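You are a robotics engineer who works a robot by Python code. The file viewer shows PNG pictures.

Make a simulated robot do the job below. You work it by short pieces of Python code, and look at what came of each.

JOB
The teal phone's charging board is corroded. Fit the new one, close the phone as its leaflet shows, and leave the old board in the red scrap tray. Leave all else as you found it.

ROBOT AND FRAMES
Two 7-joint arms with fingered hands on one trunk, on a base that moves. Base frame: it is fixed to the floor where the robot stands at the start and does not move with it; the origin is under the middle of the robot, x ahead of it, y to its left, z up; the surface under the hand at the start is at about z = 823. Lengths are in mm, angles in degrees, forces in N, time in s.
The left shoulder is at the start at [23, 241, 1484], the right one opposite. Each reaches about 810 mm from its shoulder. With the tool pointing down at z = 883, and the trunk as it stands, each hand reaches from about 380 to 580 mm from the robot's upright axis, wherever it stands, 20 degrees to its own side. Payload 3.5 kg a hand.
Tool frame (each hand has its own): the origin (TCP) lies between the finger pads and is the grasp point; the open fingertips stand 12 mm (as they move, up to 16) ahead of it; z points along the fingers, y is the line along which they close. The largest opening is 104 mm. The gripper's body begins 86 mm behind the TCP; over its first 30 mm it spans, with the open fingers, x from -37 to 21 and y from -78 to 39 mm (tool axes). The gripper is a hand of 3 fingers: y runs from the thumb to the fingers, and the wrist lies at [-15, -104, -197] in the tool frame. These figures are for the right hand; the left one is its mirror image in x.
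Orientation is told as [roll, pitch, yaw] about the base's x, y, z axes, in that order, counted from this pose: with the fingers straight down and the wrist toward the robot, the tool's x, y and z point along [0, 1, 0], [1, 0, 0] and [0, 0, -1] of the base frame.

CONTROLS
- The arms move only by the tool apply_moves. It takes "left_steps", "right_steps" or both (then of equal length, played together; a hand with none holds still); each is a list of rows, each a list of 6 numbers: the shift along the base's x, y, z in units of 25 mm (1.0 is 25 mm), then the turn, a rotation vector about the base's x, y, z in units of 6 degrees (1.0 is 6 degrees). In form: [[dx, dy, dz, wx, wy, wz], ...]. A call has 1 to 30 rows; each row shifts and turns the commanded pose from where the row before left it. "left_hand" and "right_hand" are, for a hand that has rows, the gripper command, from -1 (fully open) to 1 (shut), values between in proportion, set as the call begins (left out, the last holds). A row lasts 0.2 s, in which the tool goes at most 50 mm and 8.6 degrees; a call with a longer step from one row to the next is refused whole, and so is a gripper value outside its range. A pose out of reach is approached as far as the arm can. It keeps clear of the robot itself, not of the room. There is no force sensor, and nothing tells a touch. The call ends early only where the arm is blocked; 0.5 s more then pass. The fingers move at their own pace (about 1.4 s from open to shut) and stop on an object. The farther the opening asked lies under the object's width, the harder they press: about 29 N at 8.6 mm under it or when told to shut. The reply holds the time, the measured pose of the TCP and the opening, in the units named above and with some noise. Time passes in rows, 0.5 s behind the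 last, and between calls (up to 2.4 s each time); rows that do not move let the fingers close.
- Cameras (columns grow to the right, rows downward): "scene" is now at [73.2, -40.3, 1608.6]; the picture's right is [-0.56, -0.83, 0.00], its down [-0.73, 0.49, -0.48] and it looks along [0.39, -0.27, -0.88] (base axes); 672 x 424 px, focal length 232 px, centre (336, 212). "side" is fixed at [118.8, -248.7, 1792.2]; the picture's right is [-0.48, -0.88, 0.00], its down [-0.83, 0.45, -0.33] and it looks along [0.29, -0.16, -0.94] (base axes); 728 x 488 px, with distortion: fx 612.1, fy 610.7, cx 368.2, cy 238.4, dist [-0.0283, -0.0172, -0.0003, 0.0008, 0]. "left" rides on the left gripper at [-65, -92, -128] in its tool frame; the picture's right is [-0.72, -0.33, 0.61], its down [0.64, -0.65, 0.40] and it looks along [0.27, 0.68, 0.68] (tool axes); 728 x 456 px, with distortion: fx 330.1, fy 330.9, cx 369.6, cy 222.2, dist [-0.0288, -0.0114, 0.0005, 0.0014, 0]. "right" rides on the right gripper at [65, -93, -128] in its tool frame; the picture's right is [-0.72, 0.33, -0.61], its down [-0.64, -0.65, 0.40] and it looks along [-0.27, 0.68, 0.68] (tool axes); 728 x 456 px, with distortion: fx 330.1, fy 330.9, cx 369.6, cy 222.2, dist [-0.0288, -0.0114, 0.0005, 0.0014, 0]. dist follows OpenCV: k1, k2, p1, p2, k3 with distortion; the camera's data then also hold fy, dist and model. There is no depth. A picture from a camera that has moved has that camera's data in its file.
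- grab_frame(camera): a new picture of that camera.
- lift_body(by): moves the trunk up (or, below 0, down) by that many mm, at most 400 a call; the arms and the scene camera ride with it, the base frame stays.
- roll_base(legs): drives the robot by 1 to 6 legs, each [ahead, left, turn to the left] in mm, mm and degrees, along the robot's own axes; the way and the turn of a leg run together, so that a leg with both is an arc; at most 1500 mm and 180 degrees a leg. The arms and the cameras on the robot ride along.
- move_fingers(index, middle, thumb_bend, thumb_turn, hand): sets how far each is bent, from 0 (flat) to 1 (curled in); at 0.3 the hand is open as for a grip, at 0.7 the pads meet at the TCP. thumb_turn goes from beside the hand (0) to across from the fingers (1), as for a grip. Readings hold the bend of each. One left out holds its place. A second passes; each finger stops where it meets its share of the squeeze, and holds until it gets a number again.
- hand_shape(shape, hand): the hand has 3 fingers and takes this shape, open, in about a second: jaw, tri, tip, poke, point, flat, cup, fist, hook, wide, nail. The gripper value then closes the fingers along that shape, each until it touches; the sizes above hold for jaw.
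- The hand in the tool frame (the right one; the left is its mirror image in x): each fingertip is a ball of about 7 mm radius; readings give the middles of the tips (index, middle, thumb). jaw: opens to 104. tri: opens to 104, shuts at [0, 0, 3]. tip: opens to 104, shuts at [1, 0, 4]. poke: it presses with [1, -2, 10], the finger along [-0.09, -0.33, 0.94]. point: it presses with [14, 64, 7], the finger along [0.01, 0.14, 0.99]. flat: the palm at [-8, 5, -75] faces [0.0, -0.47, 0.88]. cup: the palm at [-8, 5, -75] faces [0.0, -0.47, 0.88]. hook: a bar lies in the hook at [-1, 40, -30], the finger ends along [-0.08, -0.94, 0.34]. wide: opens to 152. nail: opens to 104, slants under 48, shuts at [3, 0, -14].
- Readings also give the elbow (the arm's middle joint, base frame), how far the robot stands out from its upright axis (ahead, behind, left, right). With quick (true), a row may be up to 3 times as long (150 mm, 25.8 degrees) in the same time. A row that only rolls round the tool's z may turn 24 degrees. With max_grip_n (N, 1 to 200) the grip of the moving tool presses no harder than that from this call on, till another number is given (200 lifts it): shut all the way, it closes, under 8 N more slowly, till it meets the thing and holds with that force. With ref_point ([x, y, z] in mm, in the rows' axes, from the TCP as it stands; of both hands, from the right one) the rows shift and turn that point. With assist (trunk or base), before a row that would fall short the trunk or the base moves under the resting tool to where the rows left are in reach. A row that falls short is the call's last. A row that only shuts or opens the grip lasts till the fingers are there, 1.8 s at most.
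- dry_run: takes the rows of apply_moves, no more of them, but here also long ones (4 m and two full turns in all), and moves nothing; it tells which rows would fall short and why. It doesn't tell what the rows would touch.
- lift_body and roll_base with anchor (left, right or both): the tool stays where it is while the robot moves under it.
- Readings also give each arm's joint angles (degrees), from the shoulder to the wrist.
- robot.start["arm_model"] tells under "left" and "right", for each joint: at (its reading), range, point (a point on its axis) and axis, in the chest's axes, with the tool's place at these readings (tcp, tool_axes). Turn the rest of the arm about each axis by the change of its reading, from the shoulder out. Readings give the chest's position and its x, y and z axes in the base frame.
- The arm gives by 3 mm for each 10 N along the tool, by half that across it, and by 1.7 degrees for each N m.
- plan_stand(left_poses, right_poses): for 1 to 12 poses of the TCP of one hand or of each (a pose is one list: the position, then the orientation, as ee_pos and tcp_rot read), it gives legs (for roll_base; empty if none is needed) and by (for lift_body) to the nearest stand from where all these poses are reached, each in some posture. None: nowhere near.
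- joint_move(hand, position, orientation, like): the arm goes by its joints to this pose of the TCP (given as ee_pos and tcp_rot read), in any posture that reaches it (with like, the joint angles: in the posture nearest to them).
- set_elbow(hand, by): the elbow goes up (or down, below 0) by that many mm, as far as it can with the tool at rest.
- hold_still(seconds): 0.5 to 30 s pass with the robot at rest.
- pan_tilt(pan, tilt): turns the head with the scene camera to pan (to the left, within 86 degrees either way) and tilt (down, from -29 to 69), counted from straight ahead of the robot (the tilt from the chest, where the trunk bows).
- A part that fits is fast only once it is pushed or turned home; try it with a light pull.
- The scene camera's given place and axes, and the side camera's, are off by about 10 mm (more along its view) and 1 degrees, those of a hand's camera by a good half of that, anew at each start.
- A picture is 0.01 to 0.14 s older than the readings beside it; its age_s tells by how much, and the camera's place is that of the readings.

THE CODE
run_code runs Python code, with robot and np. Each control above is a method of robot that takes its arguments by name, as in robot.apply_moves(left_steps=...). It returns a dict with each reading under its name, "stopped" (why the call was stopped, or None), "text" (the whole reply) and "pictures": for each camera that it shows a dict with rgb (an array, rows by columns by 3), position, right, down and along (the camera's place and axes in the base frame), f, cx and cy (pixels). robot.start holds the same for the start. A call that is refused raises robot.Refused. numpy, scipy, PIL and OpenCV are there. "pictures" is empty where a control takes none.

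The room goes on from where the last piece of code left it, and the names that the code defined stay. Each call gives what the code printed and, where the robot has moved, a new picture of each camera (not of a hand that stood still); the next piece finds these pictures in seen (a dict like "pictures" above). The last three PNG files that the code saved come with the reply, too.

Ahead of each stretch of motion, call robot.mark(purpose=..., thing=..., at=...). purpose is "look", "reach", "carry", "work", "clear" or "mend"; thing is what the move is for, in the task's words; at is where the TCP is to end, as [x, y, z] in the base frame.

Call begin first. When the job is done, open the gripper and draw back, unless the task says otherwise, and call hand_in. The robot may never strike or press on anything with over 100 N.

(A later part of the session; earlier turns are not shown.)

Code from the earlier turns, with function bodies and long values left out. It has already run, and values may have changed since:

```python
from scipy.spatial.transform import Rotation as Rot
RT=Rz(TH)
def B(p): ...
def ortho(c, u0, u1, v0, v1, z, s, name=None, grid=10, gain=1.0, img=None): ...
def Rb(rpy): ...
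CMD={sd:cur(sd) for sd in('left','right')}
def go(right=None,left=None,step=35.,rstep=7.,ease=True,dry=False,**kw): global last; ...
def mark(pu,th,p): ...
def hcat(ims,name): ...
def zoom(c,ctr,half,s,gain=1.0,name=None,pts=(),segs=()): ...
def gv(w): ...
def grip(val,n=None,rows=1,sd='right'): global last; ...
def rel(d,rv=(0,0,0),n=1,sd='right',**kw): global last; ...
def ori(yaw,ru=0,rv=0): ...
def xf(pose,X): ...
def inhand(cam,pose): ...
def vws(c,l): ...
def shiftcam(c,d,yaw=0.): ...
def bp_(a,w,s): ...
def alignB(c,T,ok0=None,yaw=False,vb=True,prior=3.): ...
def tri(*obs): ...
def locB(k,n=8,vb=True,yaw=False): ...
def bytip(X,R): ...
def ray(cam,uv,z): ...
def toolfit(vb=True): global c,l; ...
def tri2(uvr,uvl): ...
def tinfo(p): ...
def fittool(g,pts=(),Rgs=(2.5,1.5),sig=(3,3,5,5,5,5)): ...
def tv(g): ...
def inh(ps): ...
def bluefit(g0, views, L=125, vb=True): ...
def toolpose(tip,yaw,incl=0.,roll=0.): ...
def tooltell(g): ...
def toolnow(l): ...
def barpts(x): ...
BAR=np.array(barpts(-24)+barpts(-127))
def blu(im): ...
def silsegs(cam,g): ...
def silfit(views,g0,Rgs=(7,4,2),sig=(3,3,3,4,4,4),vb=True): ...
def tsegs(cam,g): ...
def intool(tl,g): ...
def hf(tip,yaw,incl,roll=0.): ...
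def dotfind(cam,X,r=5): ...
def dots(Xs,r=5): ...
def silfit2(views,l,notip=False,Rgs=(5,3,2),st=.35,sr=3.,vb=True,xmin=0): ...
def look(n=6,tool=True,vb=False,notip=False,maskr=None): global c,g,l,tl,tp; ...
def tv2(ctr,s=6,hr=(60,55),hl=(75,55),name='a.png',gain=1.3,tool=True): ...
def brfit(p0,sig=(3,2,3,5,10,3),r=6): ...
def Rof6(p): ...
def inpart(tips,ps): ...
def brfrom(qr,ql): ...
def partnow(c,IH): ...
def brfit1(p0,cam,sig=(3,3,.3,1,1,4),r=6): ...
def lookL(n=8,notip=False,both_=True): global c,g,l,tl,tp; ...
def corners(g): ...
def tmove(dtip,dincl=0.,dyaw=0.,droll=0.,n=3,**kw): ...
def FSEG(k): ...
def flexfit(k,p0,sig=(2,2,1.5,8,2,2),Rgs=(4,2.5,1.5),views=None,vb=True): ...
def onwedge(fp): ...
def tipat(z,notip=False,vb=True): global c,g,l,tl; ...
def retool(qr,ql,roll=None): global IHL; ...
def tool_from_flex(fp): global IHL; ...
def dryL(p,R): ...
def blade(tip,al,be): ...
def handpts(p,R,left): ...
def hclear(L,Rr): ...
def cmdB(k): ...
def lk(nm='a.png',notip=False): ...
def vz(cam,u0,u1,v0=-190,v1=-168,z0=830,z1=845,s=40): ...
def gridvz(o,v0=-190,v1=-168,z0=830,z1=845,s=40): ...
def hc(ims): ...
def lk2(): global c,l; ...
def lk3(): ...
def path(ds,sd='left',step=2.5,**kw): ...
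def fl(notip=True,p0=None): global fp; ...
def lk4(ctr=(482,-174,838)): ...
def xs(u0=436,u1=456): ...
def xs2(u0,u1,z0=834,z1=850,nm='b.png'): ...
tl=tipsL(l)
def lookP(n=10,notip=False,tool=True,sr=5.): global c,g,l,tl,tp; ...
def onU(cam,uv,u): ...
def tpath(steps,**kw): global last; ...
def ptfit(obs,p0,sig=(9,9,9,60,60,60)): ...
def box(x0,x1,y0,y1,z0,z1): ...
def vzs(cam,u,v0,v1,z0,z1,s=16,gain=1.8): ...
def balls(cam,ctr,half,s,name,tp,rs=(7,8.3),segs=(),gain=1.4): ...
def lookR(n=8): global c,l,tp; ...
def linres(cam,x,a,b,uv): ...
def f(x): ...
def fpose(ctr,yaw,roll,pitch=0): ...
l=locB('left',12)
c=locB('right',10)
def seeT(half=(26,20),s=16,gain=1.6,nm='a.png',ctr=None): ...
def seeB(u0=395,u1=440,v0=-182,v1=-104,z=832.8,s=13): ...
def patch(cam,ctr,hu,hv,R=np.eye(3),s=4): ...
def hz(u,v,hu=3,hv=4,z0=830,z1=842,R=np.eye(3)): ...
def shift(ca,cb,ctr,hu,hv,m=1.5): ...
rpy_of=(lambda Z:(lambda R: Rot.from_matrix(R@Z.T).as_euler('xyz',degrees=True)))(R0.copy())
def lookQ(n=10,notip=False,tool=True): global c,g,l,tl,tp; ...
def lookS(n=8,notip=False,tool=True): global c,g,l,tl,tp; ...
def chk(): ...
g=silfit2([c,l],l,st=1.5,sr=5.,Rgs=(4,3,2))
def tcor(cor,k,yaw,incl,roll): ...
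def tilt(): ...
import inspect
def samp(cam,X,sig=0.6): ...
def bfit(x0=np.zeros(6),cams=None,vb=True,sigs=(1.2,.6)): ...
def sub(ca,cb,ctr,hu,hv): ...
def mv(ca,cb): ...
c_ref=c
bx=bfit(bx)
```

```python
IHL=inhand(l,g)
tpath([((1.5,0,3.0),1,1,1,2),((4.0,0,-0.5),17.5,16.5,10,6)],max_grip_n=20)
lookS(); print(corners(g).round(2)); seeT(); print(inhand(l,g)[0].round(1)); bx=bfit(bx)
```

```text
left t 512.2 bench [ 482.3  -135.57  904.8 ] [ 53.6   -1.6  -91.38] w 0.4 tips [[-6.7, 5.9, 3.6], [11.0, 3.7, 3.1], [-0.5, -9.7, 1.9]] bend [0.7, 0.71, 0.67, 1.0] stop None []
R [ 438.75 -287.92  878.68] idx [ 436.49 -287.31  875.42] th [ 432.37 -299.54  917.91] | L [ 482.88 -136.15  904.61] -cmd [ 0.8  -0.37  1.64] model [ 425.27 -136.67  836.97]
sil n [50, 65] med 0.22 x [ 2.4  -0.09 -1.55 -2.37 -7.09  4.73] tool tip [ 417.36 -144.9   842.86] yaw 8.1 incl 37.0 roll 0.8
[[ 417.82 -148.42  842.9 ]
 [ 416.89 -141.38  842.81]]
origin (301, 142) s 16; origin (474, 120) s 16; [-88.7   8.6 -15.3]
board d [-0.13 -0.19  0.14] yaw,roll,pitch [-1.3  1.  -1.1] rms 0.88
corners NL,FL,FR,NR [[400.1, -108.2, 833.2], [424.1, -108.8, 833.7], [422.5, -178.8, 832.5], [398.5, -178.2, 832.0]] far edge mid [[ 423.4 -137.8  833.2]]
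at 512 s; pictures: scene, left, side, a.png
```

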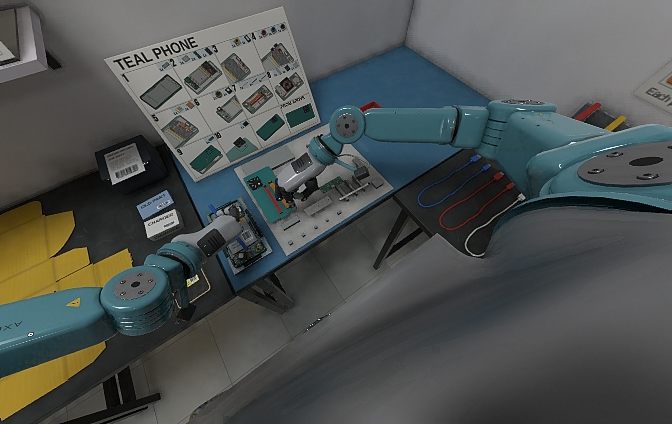

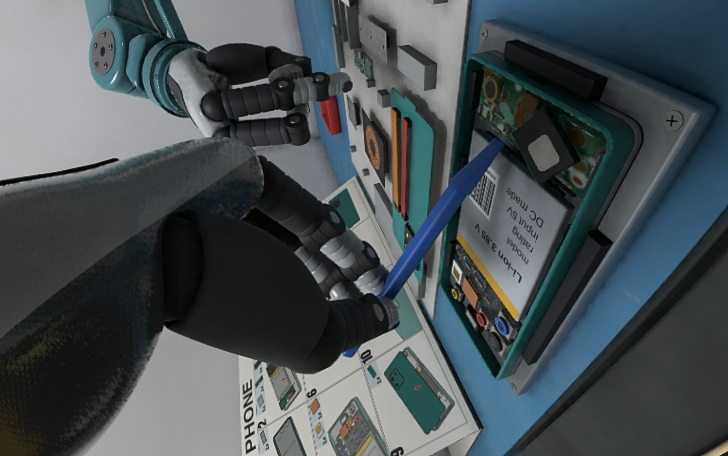

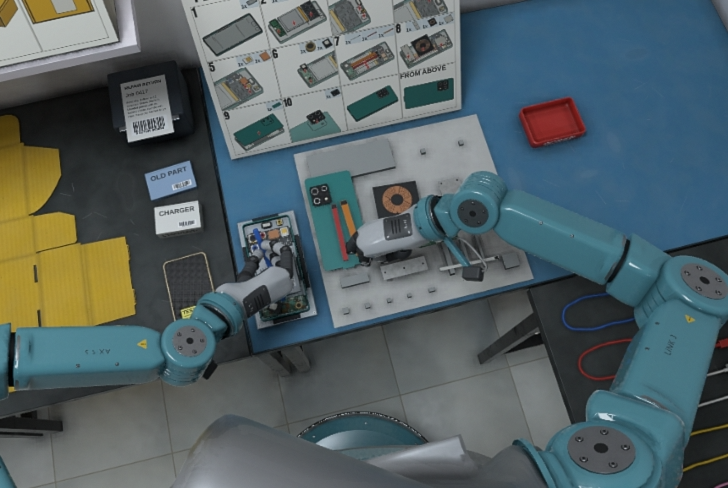

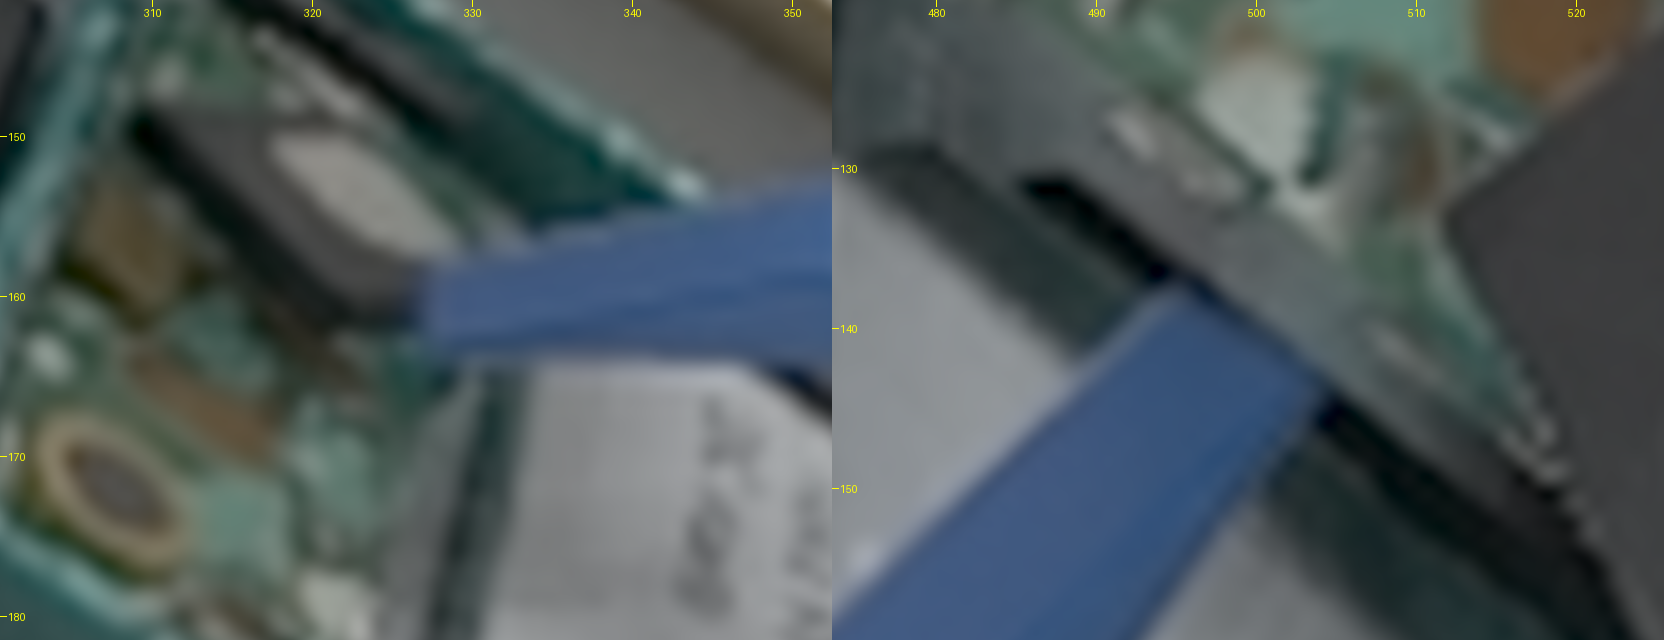

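```python
seeB(z=836.5)
hcat([zoom(l,(370,310),(50,55),7,gain=1.8),zoom(c,cmdB('left')[0],(50,55),7,gain=1.8)],'a.png')
T=inhand(l,g); print(T[0].round(1),T[1].round(2))
s=(0-T[0][0])/T[1][0,0]; print('at x=0',(T[0]+s*T[1][:,0]).round(1),'s',s); print([(T[0]+k*T[1][:,0]).round(1) for k in(-80,-100,-127)])
```

```text
origin (320, 255) s 7; origin (375, 99) s 7; [-88.7   8.6 -15.3] [[-0.96  0.08  0.28]
 [ 0.12  0.99  0.1 ]
 [-0.27  0.13 -0.95]]
at x=0 [ 0.  -2.1  9.8] s -92.86361257466086
[array([-12.3,  -0.6,   6.4]), array([ 6.8, -2.9, 11.8]), array([32.6, -6. , 19.1])]
at 512 s; pictures: b.png, a.png
```

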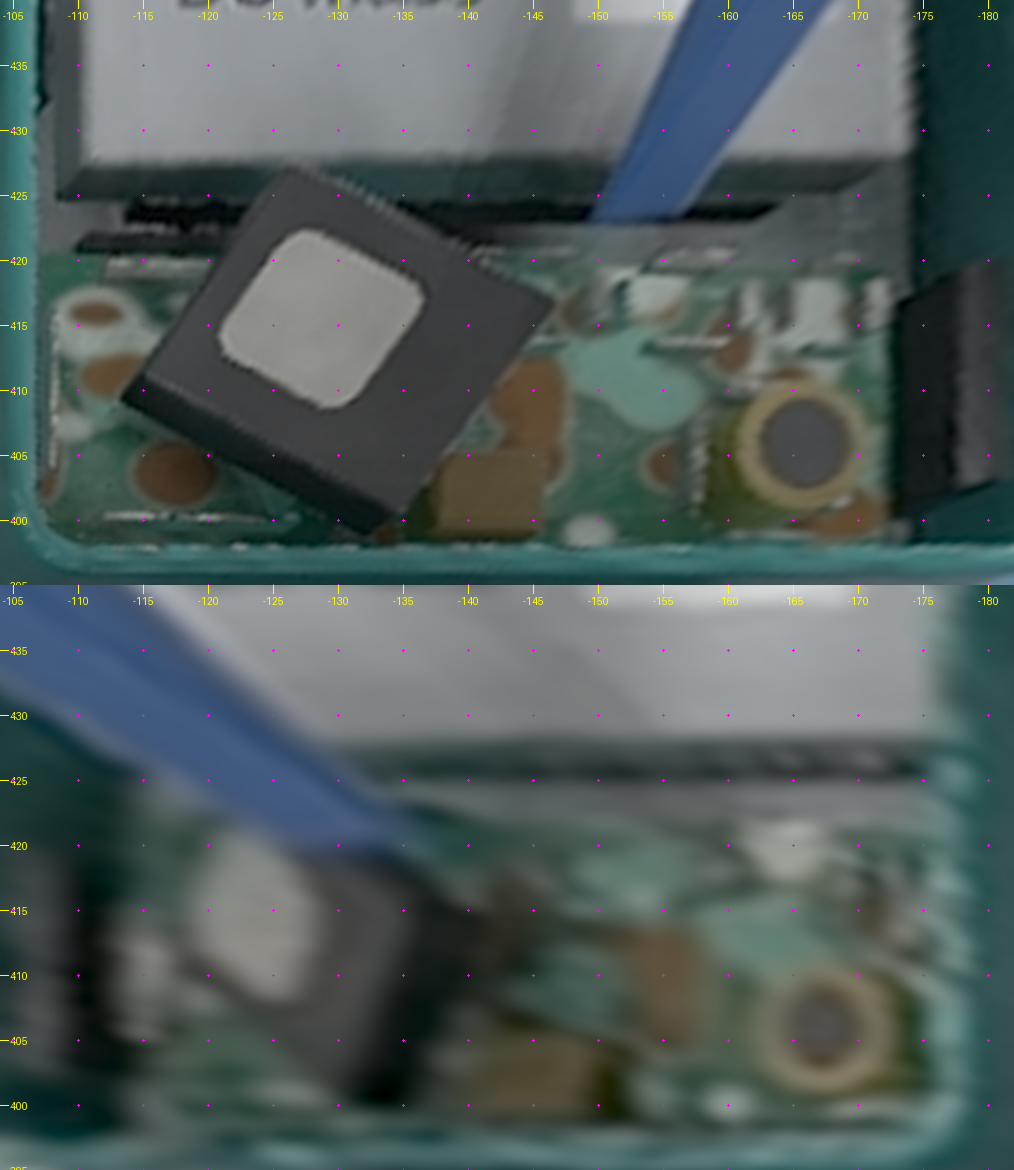

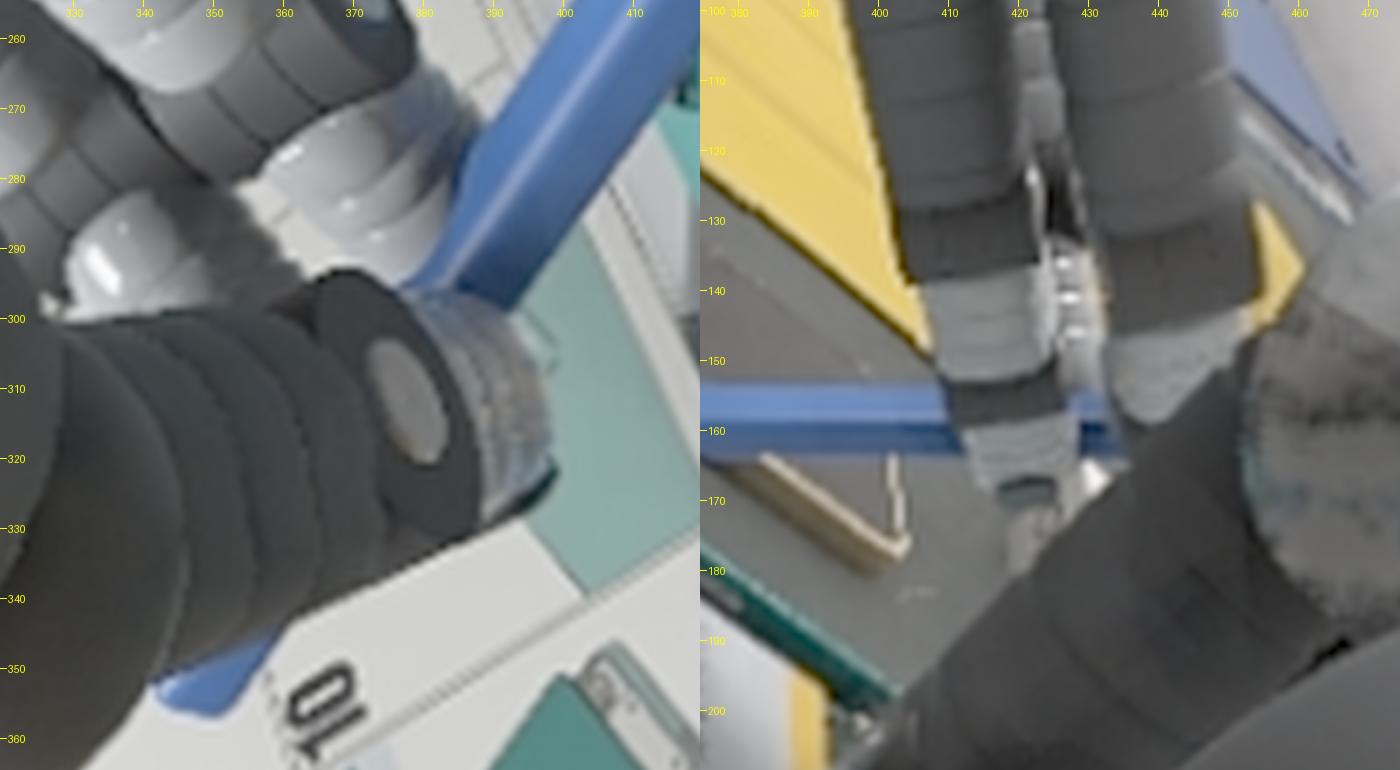

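```python
IHL=inhand(l,g)
tipT=np.array([478-92.5*np.cos(np.radians(52)),-127-92.5*np.sin(np.radians(52)),846.5])
w1=hf((420,-152,854),14,30,0); w2=hf(tipT,52,0,0)
print(tipT,w2[0].round(1),rpy_of(RT@w2[1]) ,hclear(w2,cmdB('right')))
go(left=[w1,w2],step=15,rstep=5,dry=True)
mark('mend','pry tool (seat it deeper in the fingers)',w2[0])
go(left=[w1,w2],step=15,rstep=5,max_grip_n=20)
lookS(); print(xf(g,[(0,0,0),(-20,0,0),(-120,0,0)]).round(1),inhand(l,g)[0].round(1)); print(tl)
```

```text
[ 421.05 -199.89  846.5 ] [ 477.  -129.5  856.1] [ 16.54  -5.96 -59.49] (np.float64(66.0), (np.int64(3), np.int64(1)), array([ 462., -144.,  955.]), array([ 446., -266.,  927.]))
13 every row is in reach
left fingertips at the last pose, as now bent (base frame): [[428.0, -256.0, 851.0], [440.0, -245.0, 856.0], [423.0, -240.0, 853.0]]
left t 515.1 bench [ 477.03 -131.28  854.8 ] [ 16.5   -5.7  -44.38] w 0.8 tips [[-7.1, 5.8, 3.8], [11.3, 4.3, 2.7], [-0.5, -9.4, 2.2]] bend [0.7, 0.71, 0.67, 1.0] stop None []
R [ 438.87 -288.17  878.78] idx [ 436.61 -287.57  875.53] th [ 432.48 -299.79  918.02] | L [ 476.53 -129.77  854.65] -cmd [-0.5  -0.29 -1.45] model [ 420.74 -200.35  845.16]
sil n [54, 60] med 0.25 x [-0.42  0.44 -0.15 -1.02 -2.63 -4.66] tool tip [ 415.4  -195.35  849.47] yaw 47.6 incl -2.8 roll -1.1
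[[ 415.4 -195.3  849.5]
 [ 428.9 -180.6  848.5]
 [ 496.3 -106.9  843.7]] [-87.5   1.8 -20.2]
[[ 477.04 -138.3   849.61]
 [ 487.67 -124.45  855.69]
 [ 470.12 -123.28  851.47]]
at 515 s; pictures: scene, left, side
```

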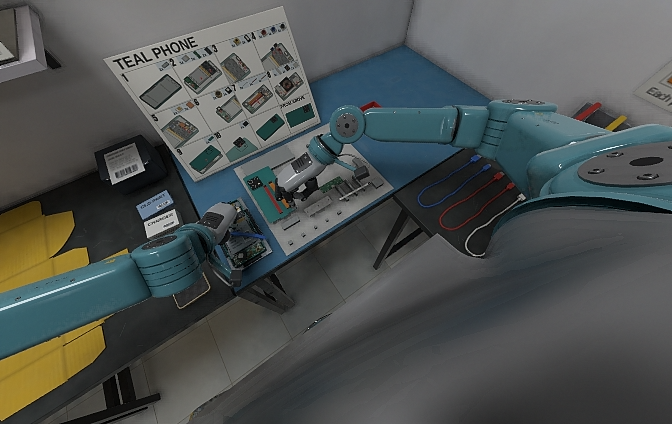

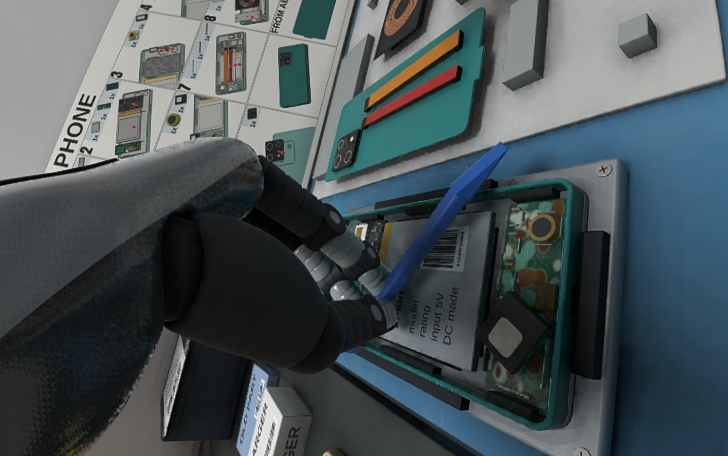

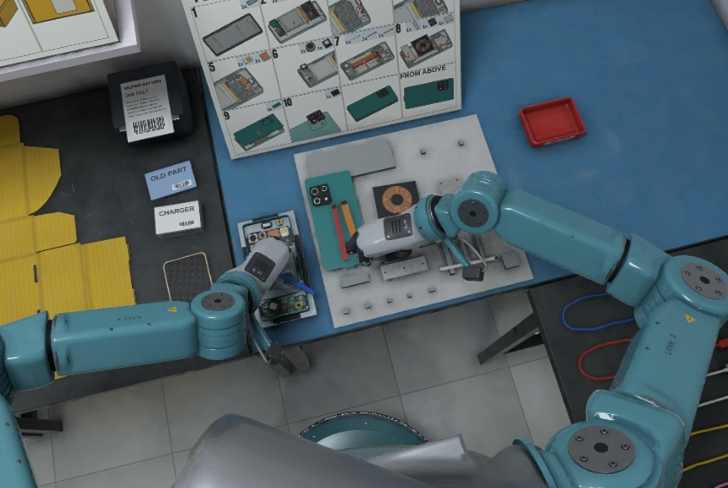

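```python
off=l['tcp']-B(CMD['left'][0]); p0,Rn=cmdB('left')
Rf=RT.T@Rb([0,0,-42]) if False else ori(-42)
print(np.shape(Rf), (Rn).round(2)); print(np.array(Rf).round(2))
```

```text
(3, 3) [[ 0.65  0.71  0.27]
 [ 0.7  -0.7   0.13]
 [ 0.28  0.1  -0.95]]
[[ 0.67  0.74  0.  ]
 [ 0.74 -0.67  0.  ]
 [ 0.    0.   -1.  ]]
at 515 s; pictures: none, as the robot has not moved
```

```python
from scipy.spatial.transform import Slerp
sl=Slerp([0,1],Rot.from_matrix([Rn,Rf]))
go(left=[(np.array([477,-125.3,851.8])-off,Rn)],step=3,ease=False,max_grip_n=20)
go(left=[(np.array([477,-125.3,848.6])-off,sl(.4).as_matrix()),(np.array([477,-125.3,847.2])-off,Rf)],step=1.0,rstep=3,ease=False,max_grip_n=5,left_hand=1.0)
lookS(); print(xf(g,[(0,0,0),(-20,0,0),(-120,0,0)]).round(1),inhand(l,g)[0].round(1)); print(tl)
T=inhand(l,g); s=(0-T[0][0])/T[1][0,0]; print('at x=0',(T[0]+s*T[1][:,0]).round(1),'s',s)
hcat([zoom(l,(370,310),(50,55),7,gain=1.8),zoom(c,cmdB('left')[0],(50,55),7,gain=1.8)],'a.png')
```

```text
left t 515.9 bench [ 477.43 -124.97  854.  ] [ 16.6   -5.7  -44.48] w 1.0 tips [[-7.1, 5.8, 3.8], [11.3, 4.3, 2.7], [-0.5, -9.4, 2.2]] bend [0.7, 0.71, 0.67, 1.0] stop None []
left t 517.8 bench [ 480.   -126.87  852.2 ] [  0.2   -0.2  -42.18] w 3.1 tips [[-5.5, 3.9, 4.1], [11.3, 4.3, 2.7], [-0.6, -11.6, 3.9]] bend [0.7, 0.71, 0.66, 1.0] stop None []
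R [ 438.78 -288.31  878.5 ] idx [ 436.52 -287.7   875.25] th [ 432.4  -299.93  917.74] | L [ 479.51 -126.71  851.95] -cmd [ 2.  -1.7  3.3] model [ 426.29 -198.29  867.04]
sil n [53] med 0.25 x [-0.1  -0.31  0.27 -0.39  3.68  0.31] tool tip [ 425.18 -198.79  861.32] yaw 54.5 incl -11.9 roll -7.8
[[ 425.2 -198.8  861.3]
 [ 436.6 -182.9  857.2]
 [ 493.4 -103.2  836.6]] [-89.9   8.1  -9.6]
[[ 478.73 -133.4   847.85]
 [ 490.29 -121.22  849.3 ]
 [ 470.53 -119.37  848.  ]]
at x=0 [ 0.  -2.4  9.7] s -92.52383382573454
origin (320, 255) s 7; origin (332, 128) s 7;
at 518 s; pictures: scene, left, side, a.png
```

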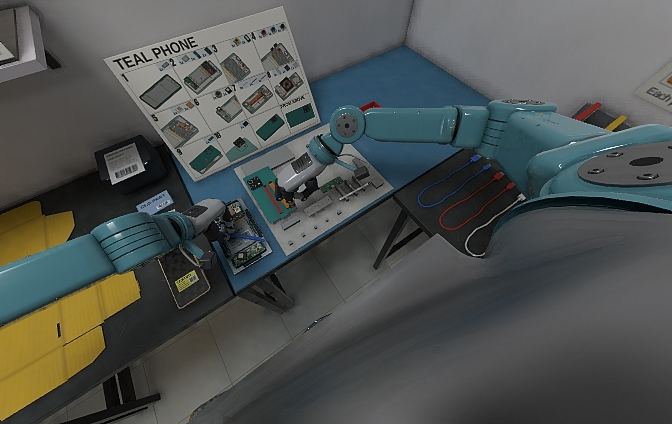

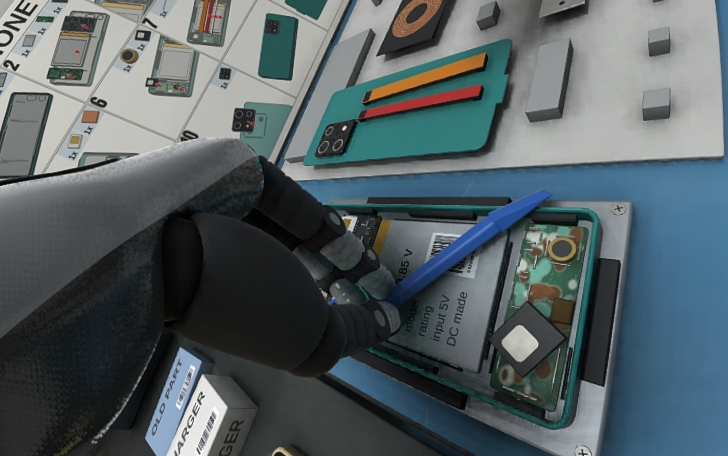

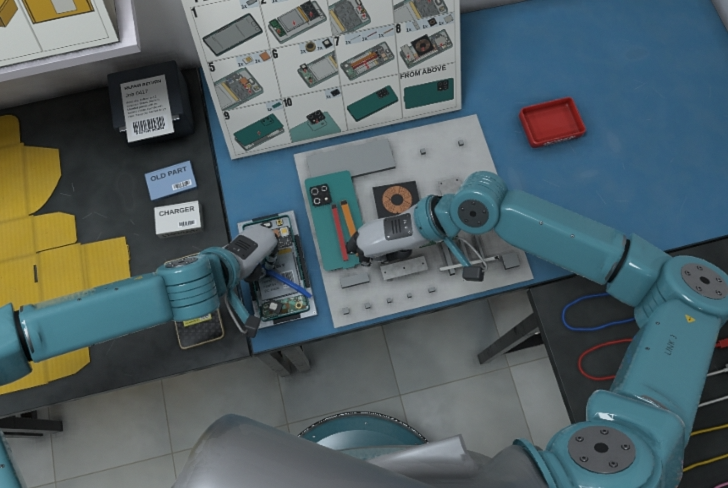

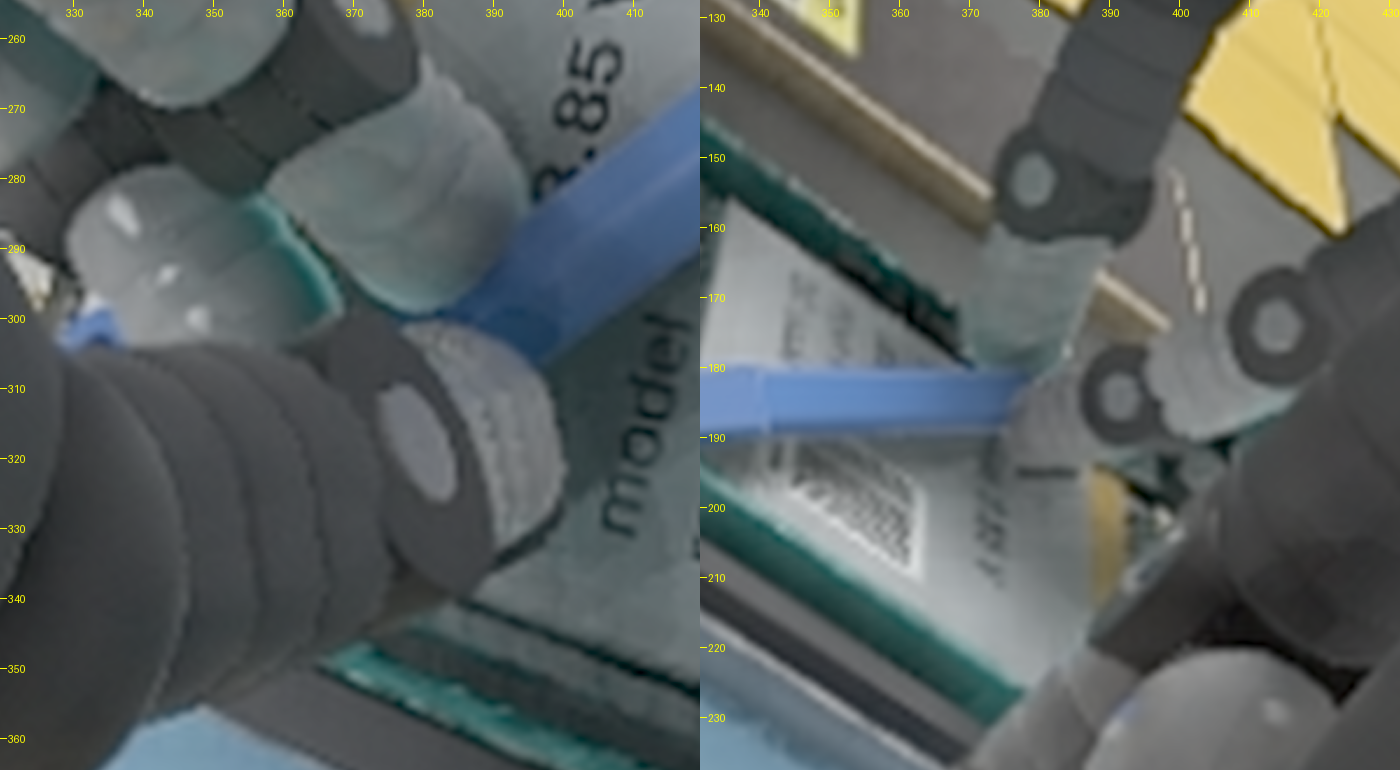

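```python
hcat([ortho(l,405,510,-210,-95,844,6,grid=10,gain=1.5),ortho(c,405,510,-210,-95,844,6,grid=10,gain=1.5)],'b.png')
```

```text
at 518 s; pictures: b.png
```

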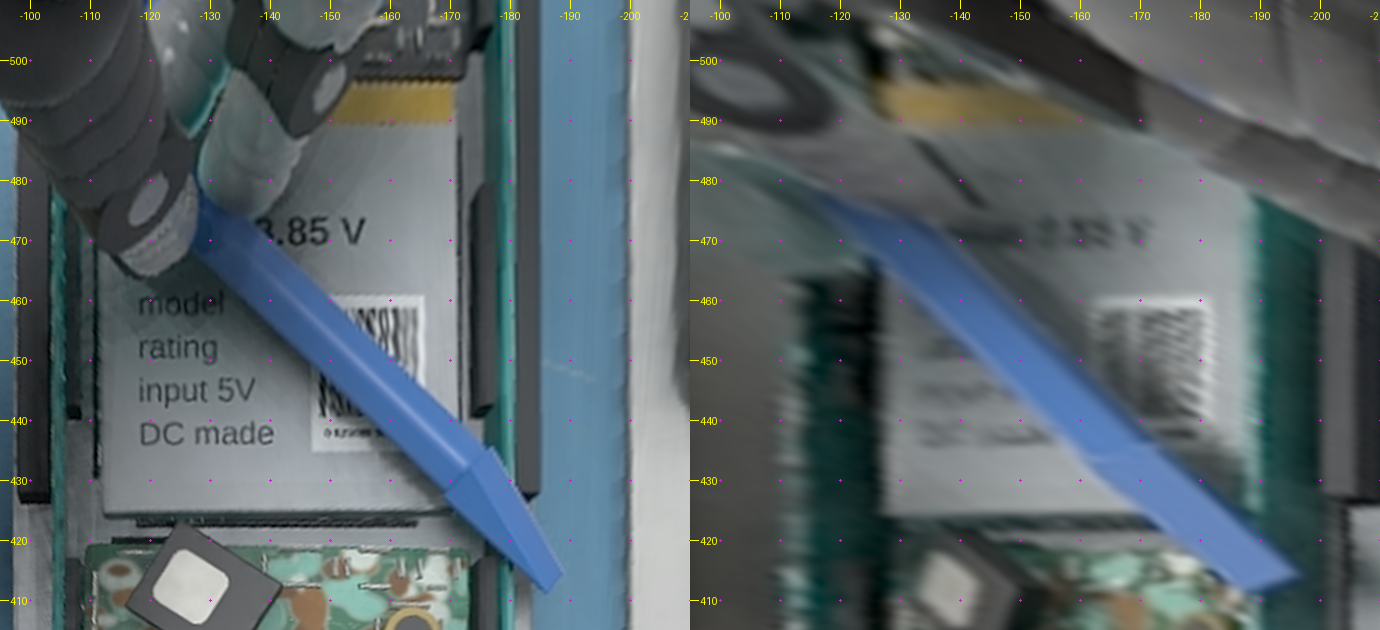

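```python
hcat([zoom(c,(418,-185,843),(32,24),13,gain=1.5),zoom(l,(418,-185,843),(32,24),13,gain=1.5)],'a.png')
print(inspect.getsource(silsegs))
```

```text
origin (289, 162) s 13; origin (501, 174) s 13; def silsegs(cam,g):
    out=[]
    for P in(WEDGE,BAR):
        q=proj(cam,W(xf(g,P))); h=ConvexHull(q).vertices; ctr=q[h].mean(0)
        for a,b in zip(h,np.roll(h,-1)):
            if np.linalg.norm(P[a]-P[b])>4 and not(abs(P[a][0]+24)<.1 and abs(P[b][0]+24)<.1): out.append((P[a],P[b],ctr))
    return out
at 518 s; pictures: a.png
```

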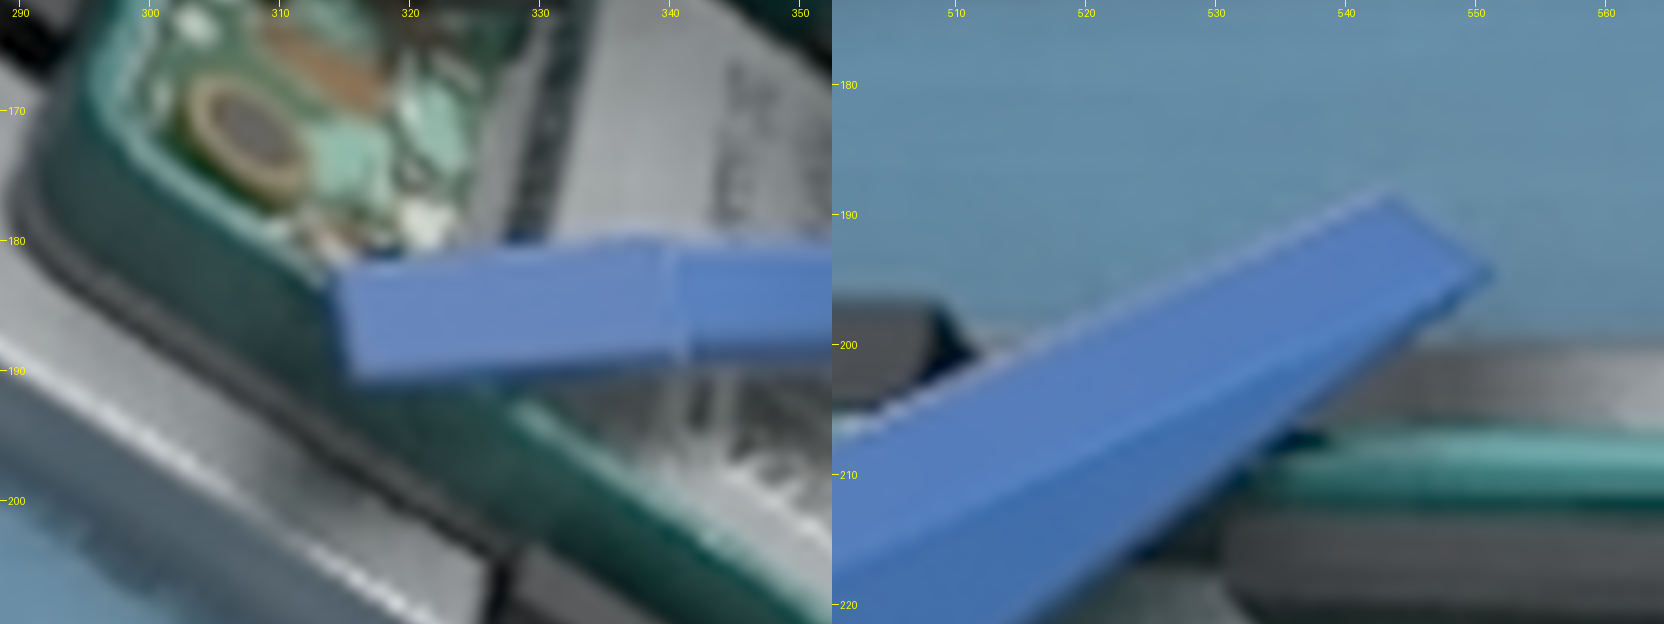

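```python
A=[tri2(a,b) for a,b in(((314.2,182.3),(551.3,194.6)),((315.5,190.8),(543.6,188.4)))]; print(A)
tip=(A[0][0]+A[1][0])/2; e=A[0][0]-A[1][0]; print(tip,np.linalg.norm(e),np.degrees(np.arcsin(e[2]/np.linalg.norm(e))))
IHL=inhand(l,toolpose(tip-[0,0,.2],46.5,0,-np.degrees(np.arcsin(e[2]/np.linalg.norm(e)))))
g=silfit2([c,l],l,st=1,sr=5.,Rgs=(6,4,3,2)); print(xf(g,[(0,0,0),(-20,0,0),(-120,0,0)]).round(1),inhand(l,g)[0].round(1)); print(BAR.round(1))
```

```text
[(array([ 411.3 , -186.44,  843.24]), [0.09, 0.09]), (array([ 415.56, -190.95,  840.21]), [0.01, 0.01])]
[ 413.43 -188.69  841.73] 6.899684421701695 26.008330367910965
sil n [59, 59] med 0.27 x [ 0.25 -0.29  0.97  0.16  0.85  0.29] tool tip [ 413.29 -188.82  841.04] yaw 46.4 incl 0.9 roll -25.8
[[ 413.3 -188.8  841. ]
 [ 427.1 -174.3  841.4]
 [ 496.1 -101.9  842.9]] [-90.5  -7.5  10.6]
[[ -24.     3.5    5.7]
 [ -24.     3.3    6.4]
 [ -24.     2.9    6.8]
 [ -24.     2.2    7. ]
 [ -24.    -2.2    7. ]
 [ -24.    -2.8    6.8]
 [ -24.    -3.3    6.4]
 [ -24.    -3.5    5.7]
 [ -24.    -3.5    1.3]
 [ -24.    -3.3    0.6]
 [ -24.    -2.9    0.2]
 [ -24.    -2.2    0. ]
 [ -24.     2.2    0. ]
 [ -24.     2.9    0.2]
 [ -24.     3.3    0.6]
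 [ -24.     3.5    1.3]
 [-127.     3.5    5.7]
 [-127.     3.3    6.4]
 [-127.     2.9    6.8]
 [-127.     2.2    7. ]
 [-127.    -2.2    7. ]
 [-127.    -2.8    6.8]
 [-127.    -3.3    6.4]
 [-127.    -3.5    5.7]
 [-127.    -3.5    1.3]
 [-127.    -3.3    0.6]
 [-127.    -2.9    0.2]
 [-127.    -2.2    0. ]
 [-127.     2.2    0. ]
 [-127.     2.9    0.2]
 [-127.     3.3    0.6]
 [-127.     3.5    1.3]]
at 518 s; pictures: none, as the robot has not moved
```

```python
go(left=[(np.array([478,-125.8,852.5]),Rf)],step=2,ease=False,left_hand=gv(15),max_grip_n=5)
go(left=[(np.array([476.5,-126.6,849.8]),Rf)],step=1.5,ease=False)
lookS(tool=False); IHL=inhand(l,toolpose((413.2,-188.7,840.6),46.4,0,0))
g=silfit2([c,l],l,st=1,sr=5.,Rgs=(6,4,3,2)); print(xf(g,[(0,0,0),(-20,0,0),(-120,0,0)]).round(1),inhand(l,g)[0].round(1)); print(tl)
T=inhand(l,g); s=(0-T[0][0])/T[1][0,0]; print('at x=0',(T[0]+s*T[1][:,0]).round(1),'s',s)
hcat([zoom(l,(370,310),(50,55),7,gain=1.8),zoom(c,cmdB('left')[0],(50,55),7,gain=1.8)],'a.png')
```

```text
left t 518.6 bench [ 478.09 -125.52  851.3 ] [ -0.1    0.2  -42.18] w 10.7 tips [[-5.5, 7.4, 3.9], [11.4, 8.7, 3.1], [-0.4, -15.3, 2.6]] bend [0.7, 0.69, 0.63, 1.0] stop None []
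left t 519.5 bench [ 476.16 -127.58  851.1 ] [  0.2    0.2  -42.08] w 17.5 tips [[-6.4, 14.9, 4.3], [11.6, 13.9, 3.9], [0.5, -15.5, 2.4]] bend [0.64, 0.65, 0.63, 1.0] stop None []
R [ 438.88 -288.14  878.68] idx [ 436.62 -287.54  875.43] th [ 432.5  -299.76  917.92] | L [ 476.66 -126.42  850.58] -cmd [0.16 0.18 0.78] model [ 410.6  -188.45  840.38]
sil n [65, 65] med 0.30 x [ 0.99  3.19  1.63 -0.31  1.7   0.41] tool tip [ 415.41 -191.96  839.4 ] yaw 46.8 incl 1.7 roll -0.3
[[ 415.4 -192.   839.4]
 [ 429.1 -177.4  840. ]
 [ 497.5 -104.5  843. ]] [-89.7  -1.5  11.1]
[[ 483.43 -141.14  846.24]
 [ 494.75 -127.11  846.67]
 [ 465.49 -115.65  848.22]]
at x=0 [0.  0.2 8.5] s -89.7676880884214
origin (320, 255) s 7; origin (331, 127) s 7;
at 520 s; pictures: scene, left, side, a.png
```

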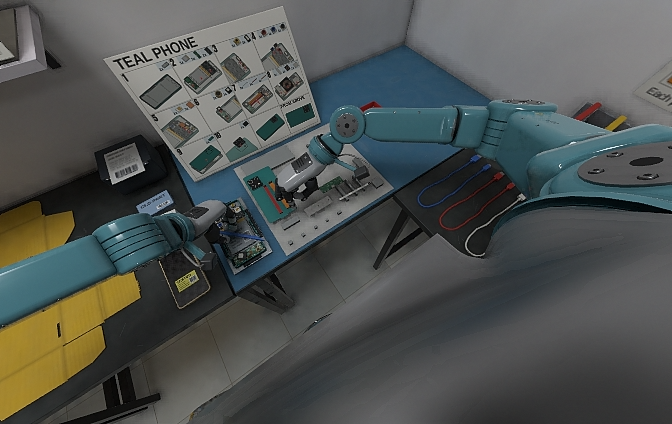

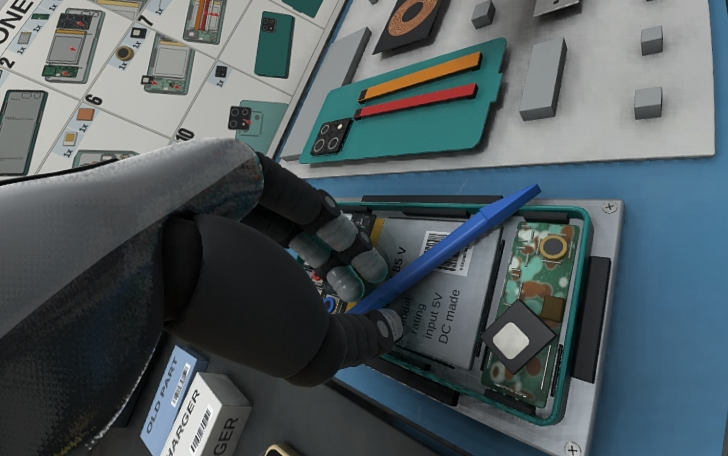

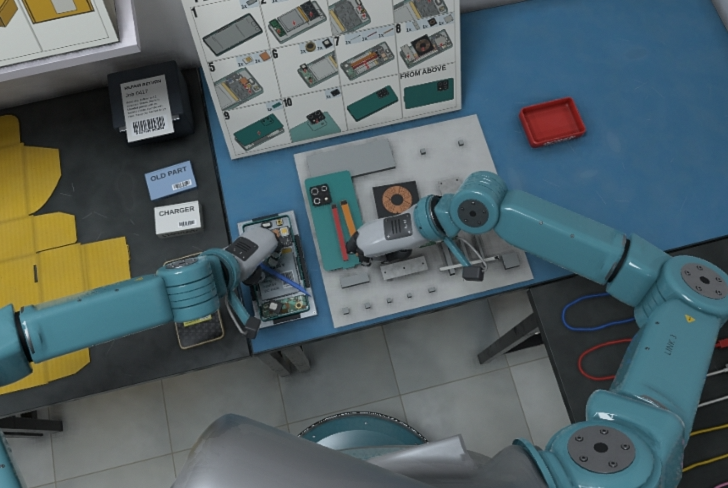

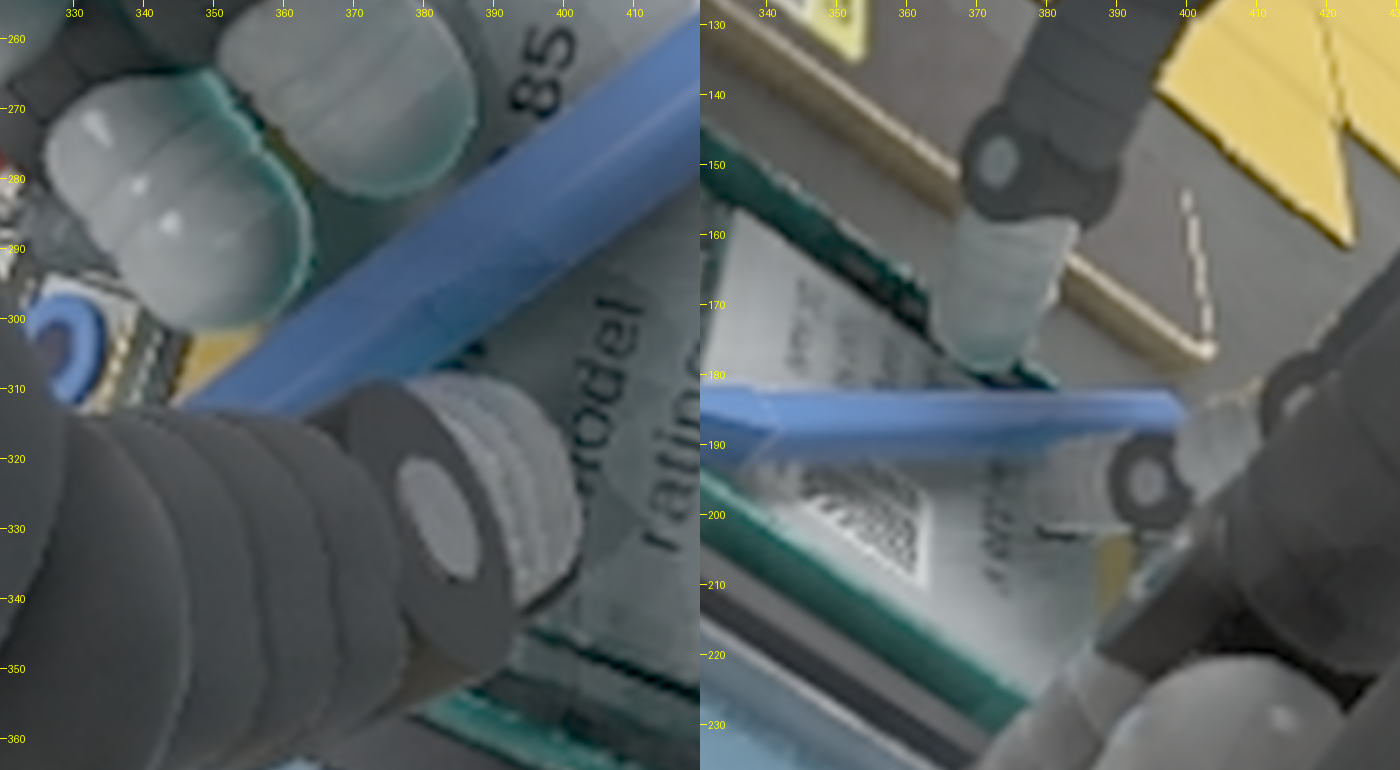

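```python
rel((0.7,-0.7,-2.6),sd='left',n=2)
grip(1.0,7,rows=5,sd='left'); grip(1.0,20,rows=2,sd='left')
lookS(tool=False); IHL=inhand(l,toolpose((414.4,-190.7,840.3),46.6,0.5,0))
g=silfit2([c,l],l,st=1,sr=5.,Rgs=(6,4,3,2)); print(xf(g,[(0,0,0),(-20,0,0),(-120,0,0)]).round(1),inhand(l,g)[0].round(1)); print(tl)
T=inhand(l,g); s=(0-T[0][0])/T[1][0,0]; print('at x=0',(T[0]+s*T[1][:,0]).round(1),'s',s)
hcat([zoom(l,(370,310),(50,55),7,gain=1.8),zoom(c,cmdB('left')[0],(50,55),7,gain=1.8)],'a.png')
```

```text
left t 520.2 bench [ 477.63 -126.88  847.3 ] [  0.2    0.2  -42.08] w 17.5 tips [[-5.8, 14.3, 3.2], [11.6, 13.9, 3.9], [0.5, -15.5, 2.4]] bend [0.65, 0.65, 0.63, 1.0] stop None []
left t 521.8 bench [ 477.31 -126.86  847.1 ] [  0.2    0.2  -42.08] w 5.3 tips [[-5.9, 7.2, 3.7], [11.1, 5.7, 3.9], [0.0, -11.2, 2.3]] bend [0.7, 0.7, 0.67, 1.0] stop None []
left t 522.7 bench [ 477.27 -127.08  847.3 ] [  0.     0.2  -42.18] w 3.2 tips [[-3.9, 6.4, 3.8], [9.8, 5.2, 3.5], [-0.8, -10.1, 2.6]] bend [0.7, 0.71, 0.67, 1.0] stop None []
R [ 438.83 -288.12  878.62] idx [ 436.57 -287.52  875.36] th [ 432.45 -299.74  917.86] | L [ 476.85 -127.83  847.72] -cmd [-0.35 -0.53  0.52] model [ 413.33 -190.08  837.83]
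sil n [60, 60] med 0.31 x [ 0.09 -1.34  0.67 -2.33  0.13 12.24] tool tip [ 429.37 -202.01  840.36] yaw 58.8 incl 0.9 roll -2.2
[[ 429.4 -202.   840.4]
 [ 439.7 -184.9  840.7]
 [ 491.5  -99.3  842.2]] [-86.9  14.6   7.3]
[[ 478.98 -135.01  843.9 ]
 [ 487.28 -124.05  844.21]
 [ 468.82 -121.65  845.14]]
at x=0 [ 0.  -2.3  6. ] s -88.4927199283675
origin (320, 255) s 7; origin (330, 130) s 7;
at 523 s; pictures: scene, left, side, a.png
```

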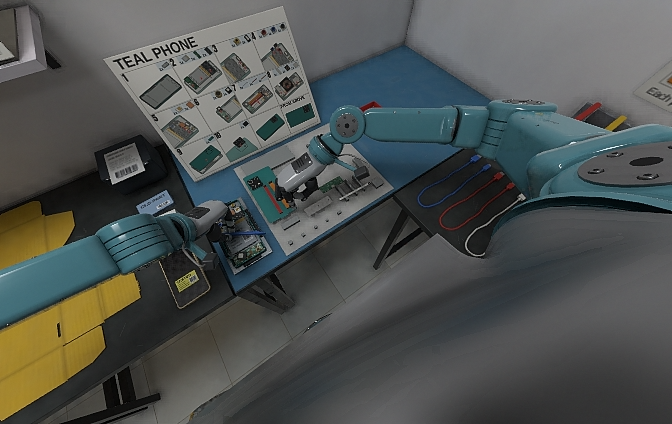

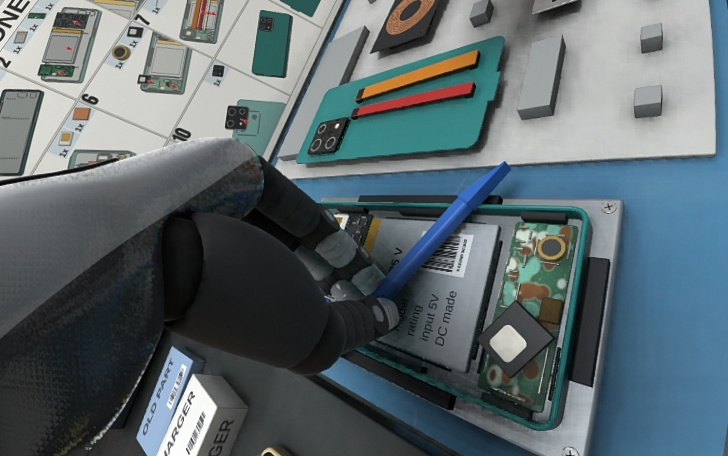

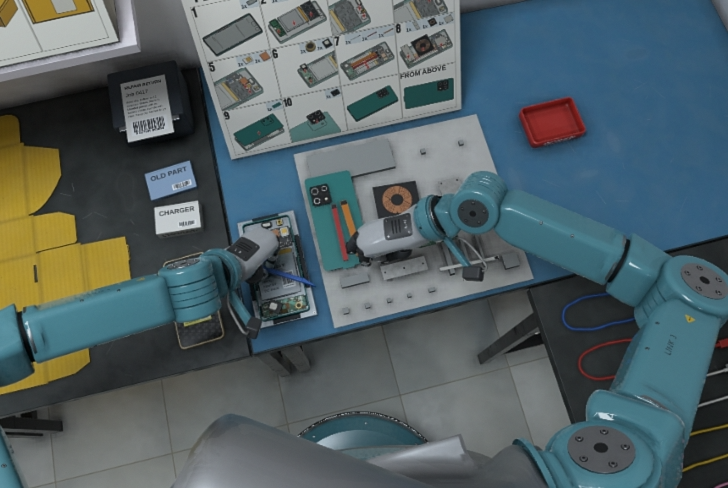

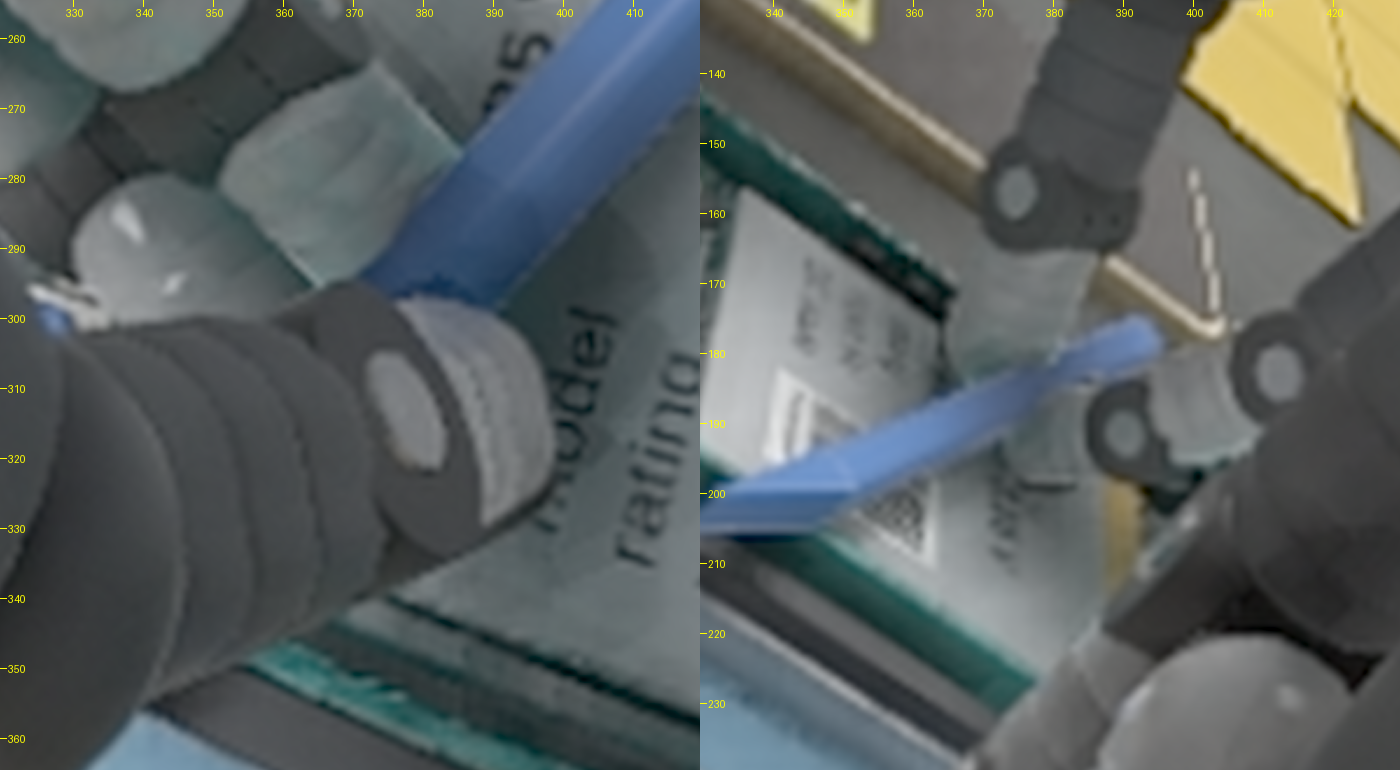

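```python
IHL=inhand(l,g)
hcat([zoom(c,(413,-130,837),(26,22),15,gain=1.8),zoom(l,(413,-130,837),(48,44),8,gain=1.8)],'a.png')
```

```text
origin (295, 133) s 15; origin (465, 292) s 8;
at 523 s; pictures: a.png
```

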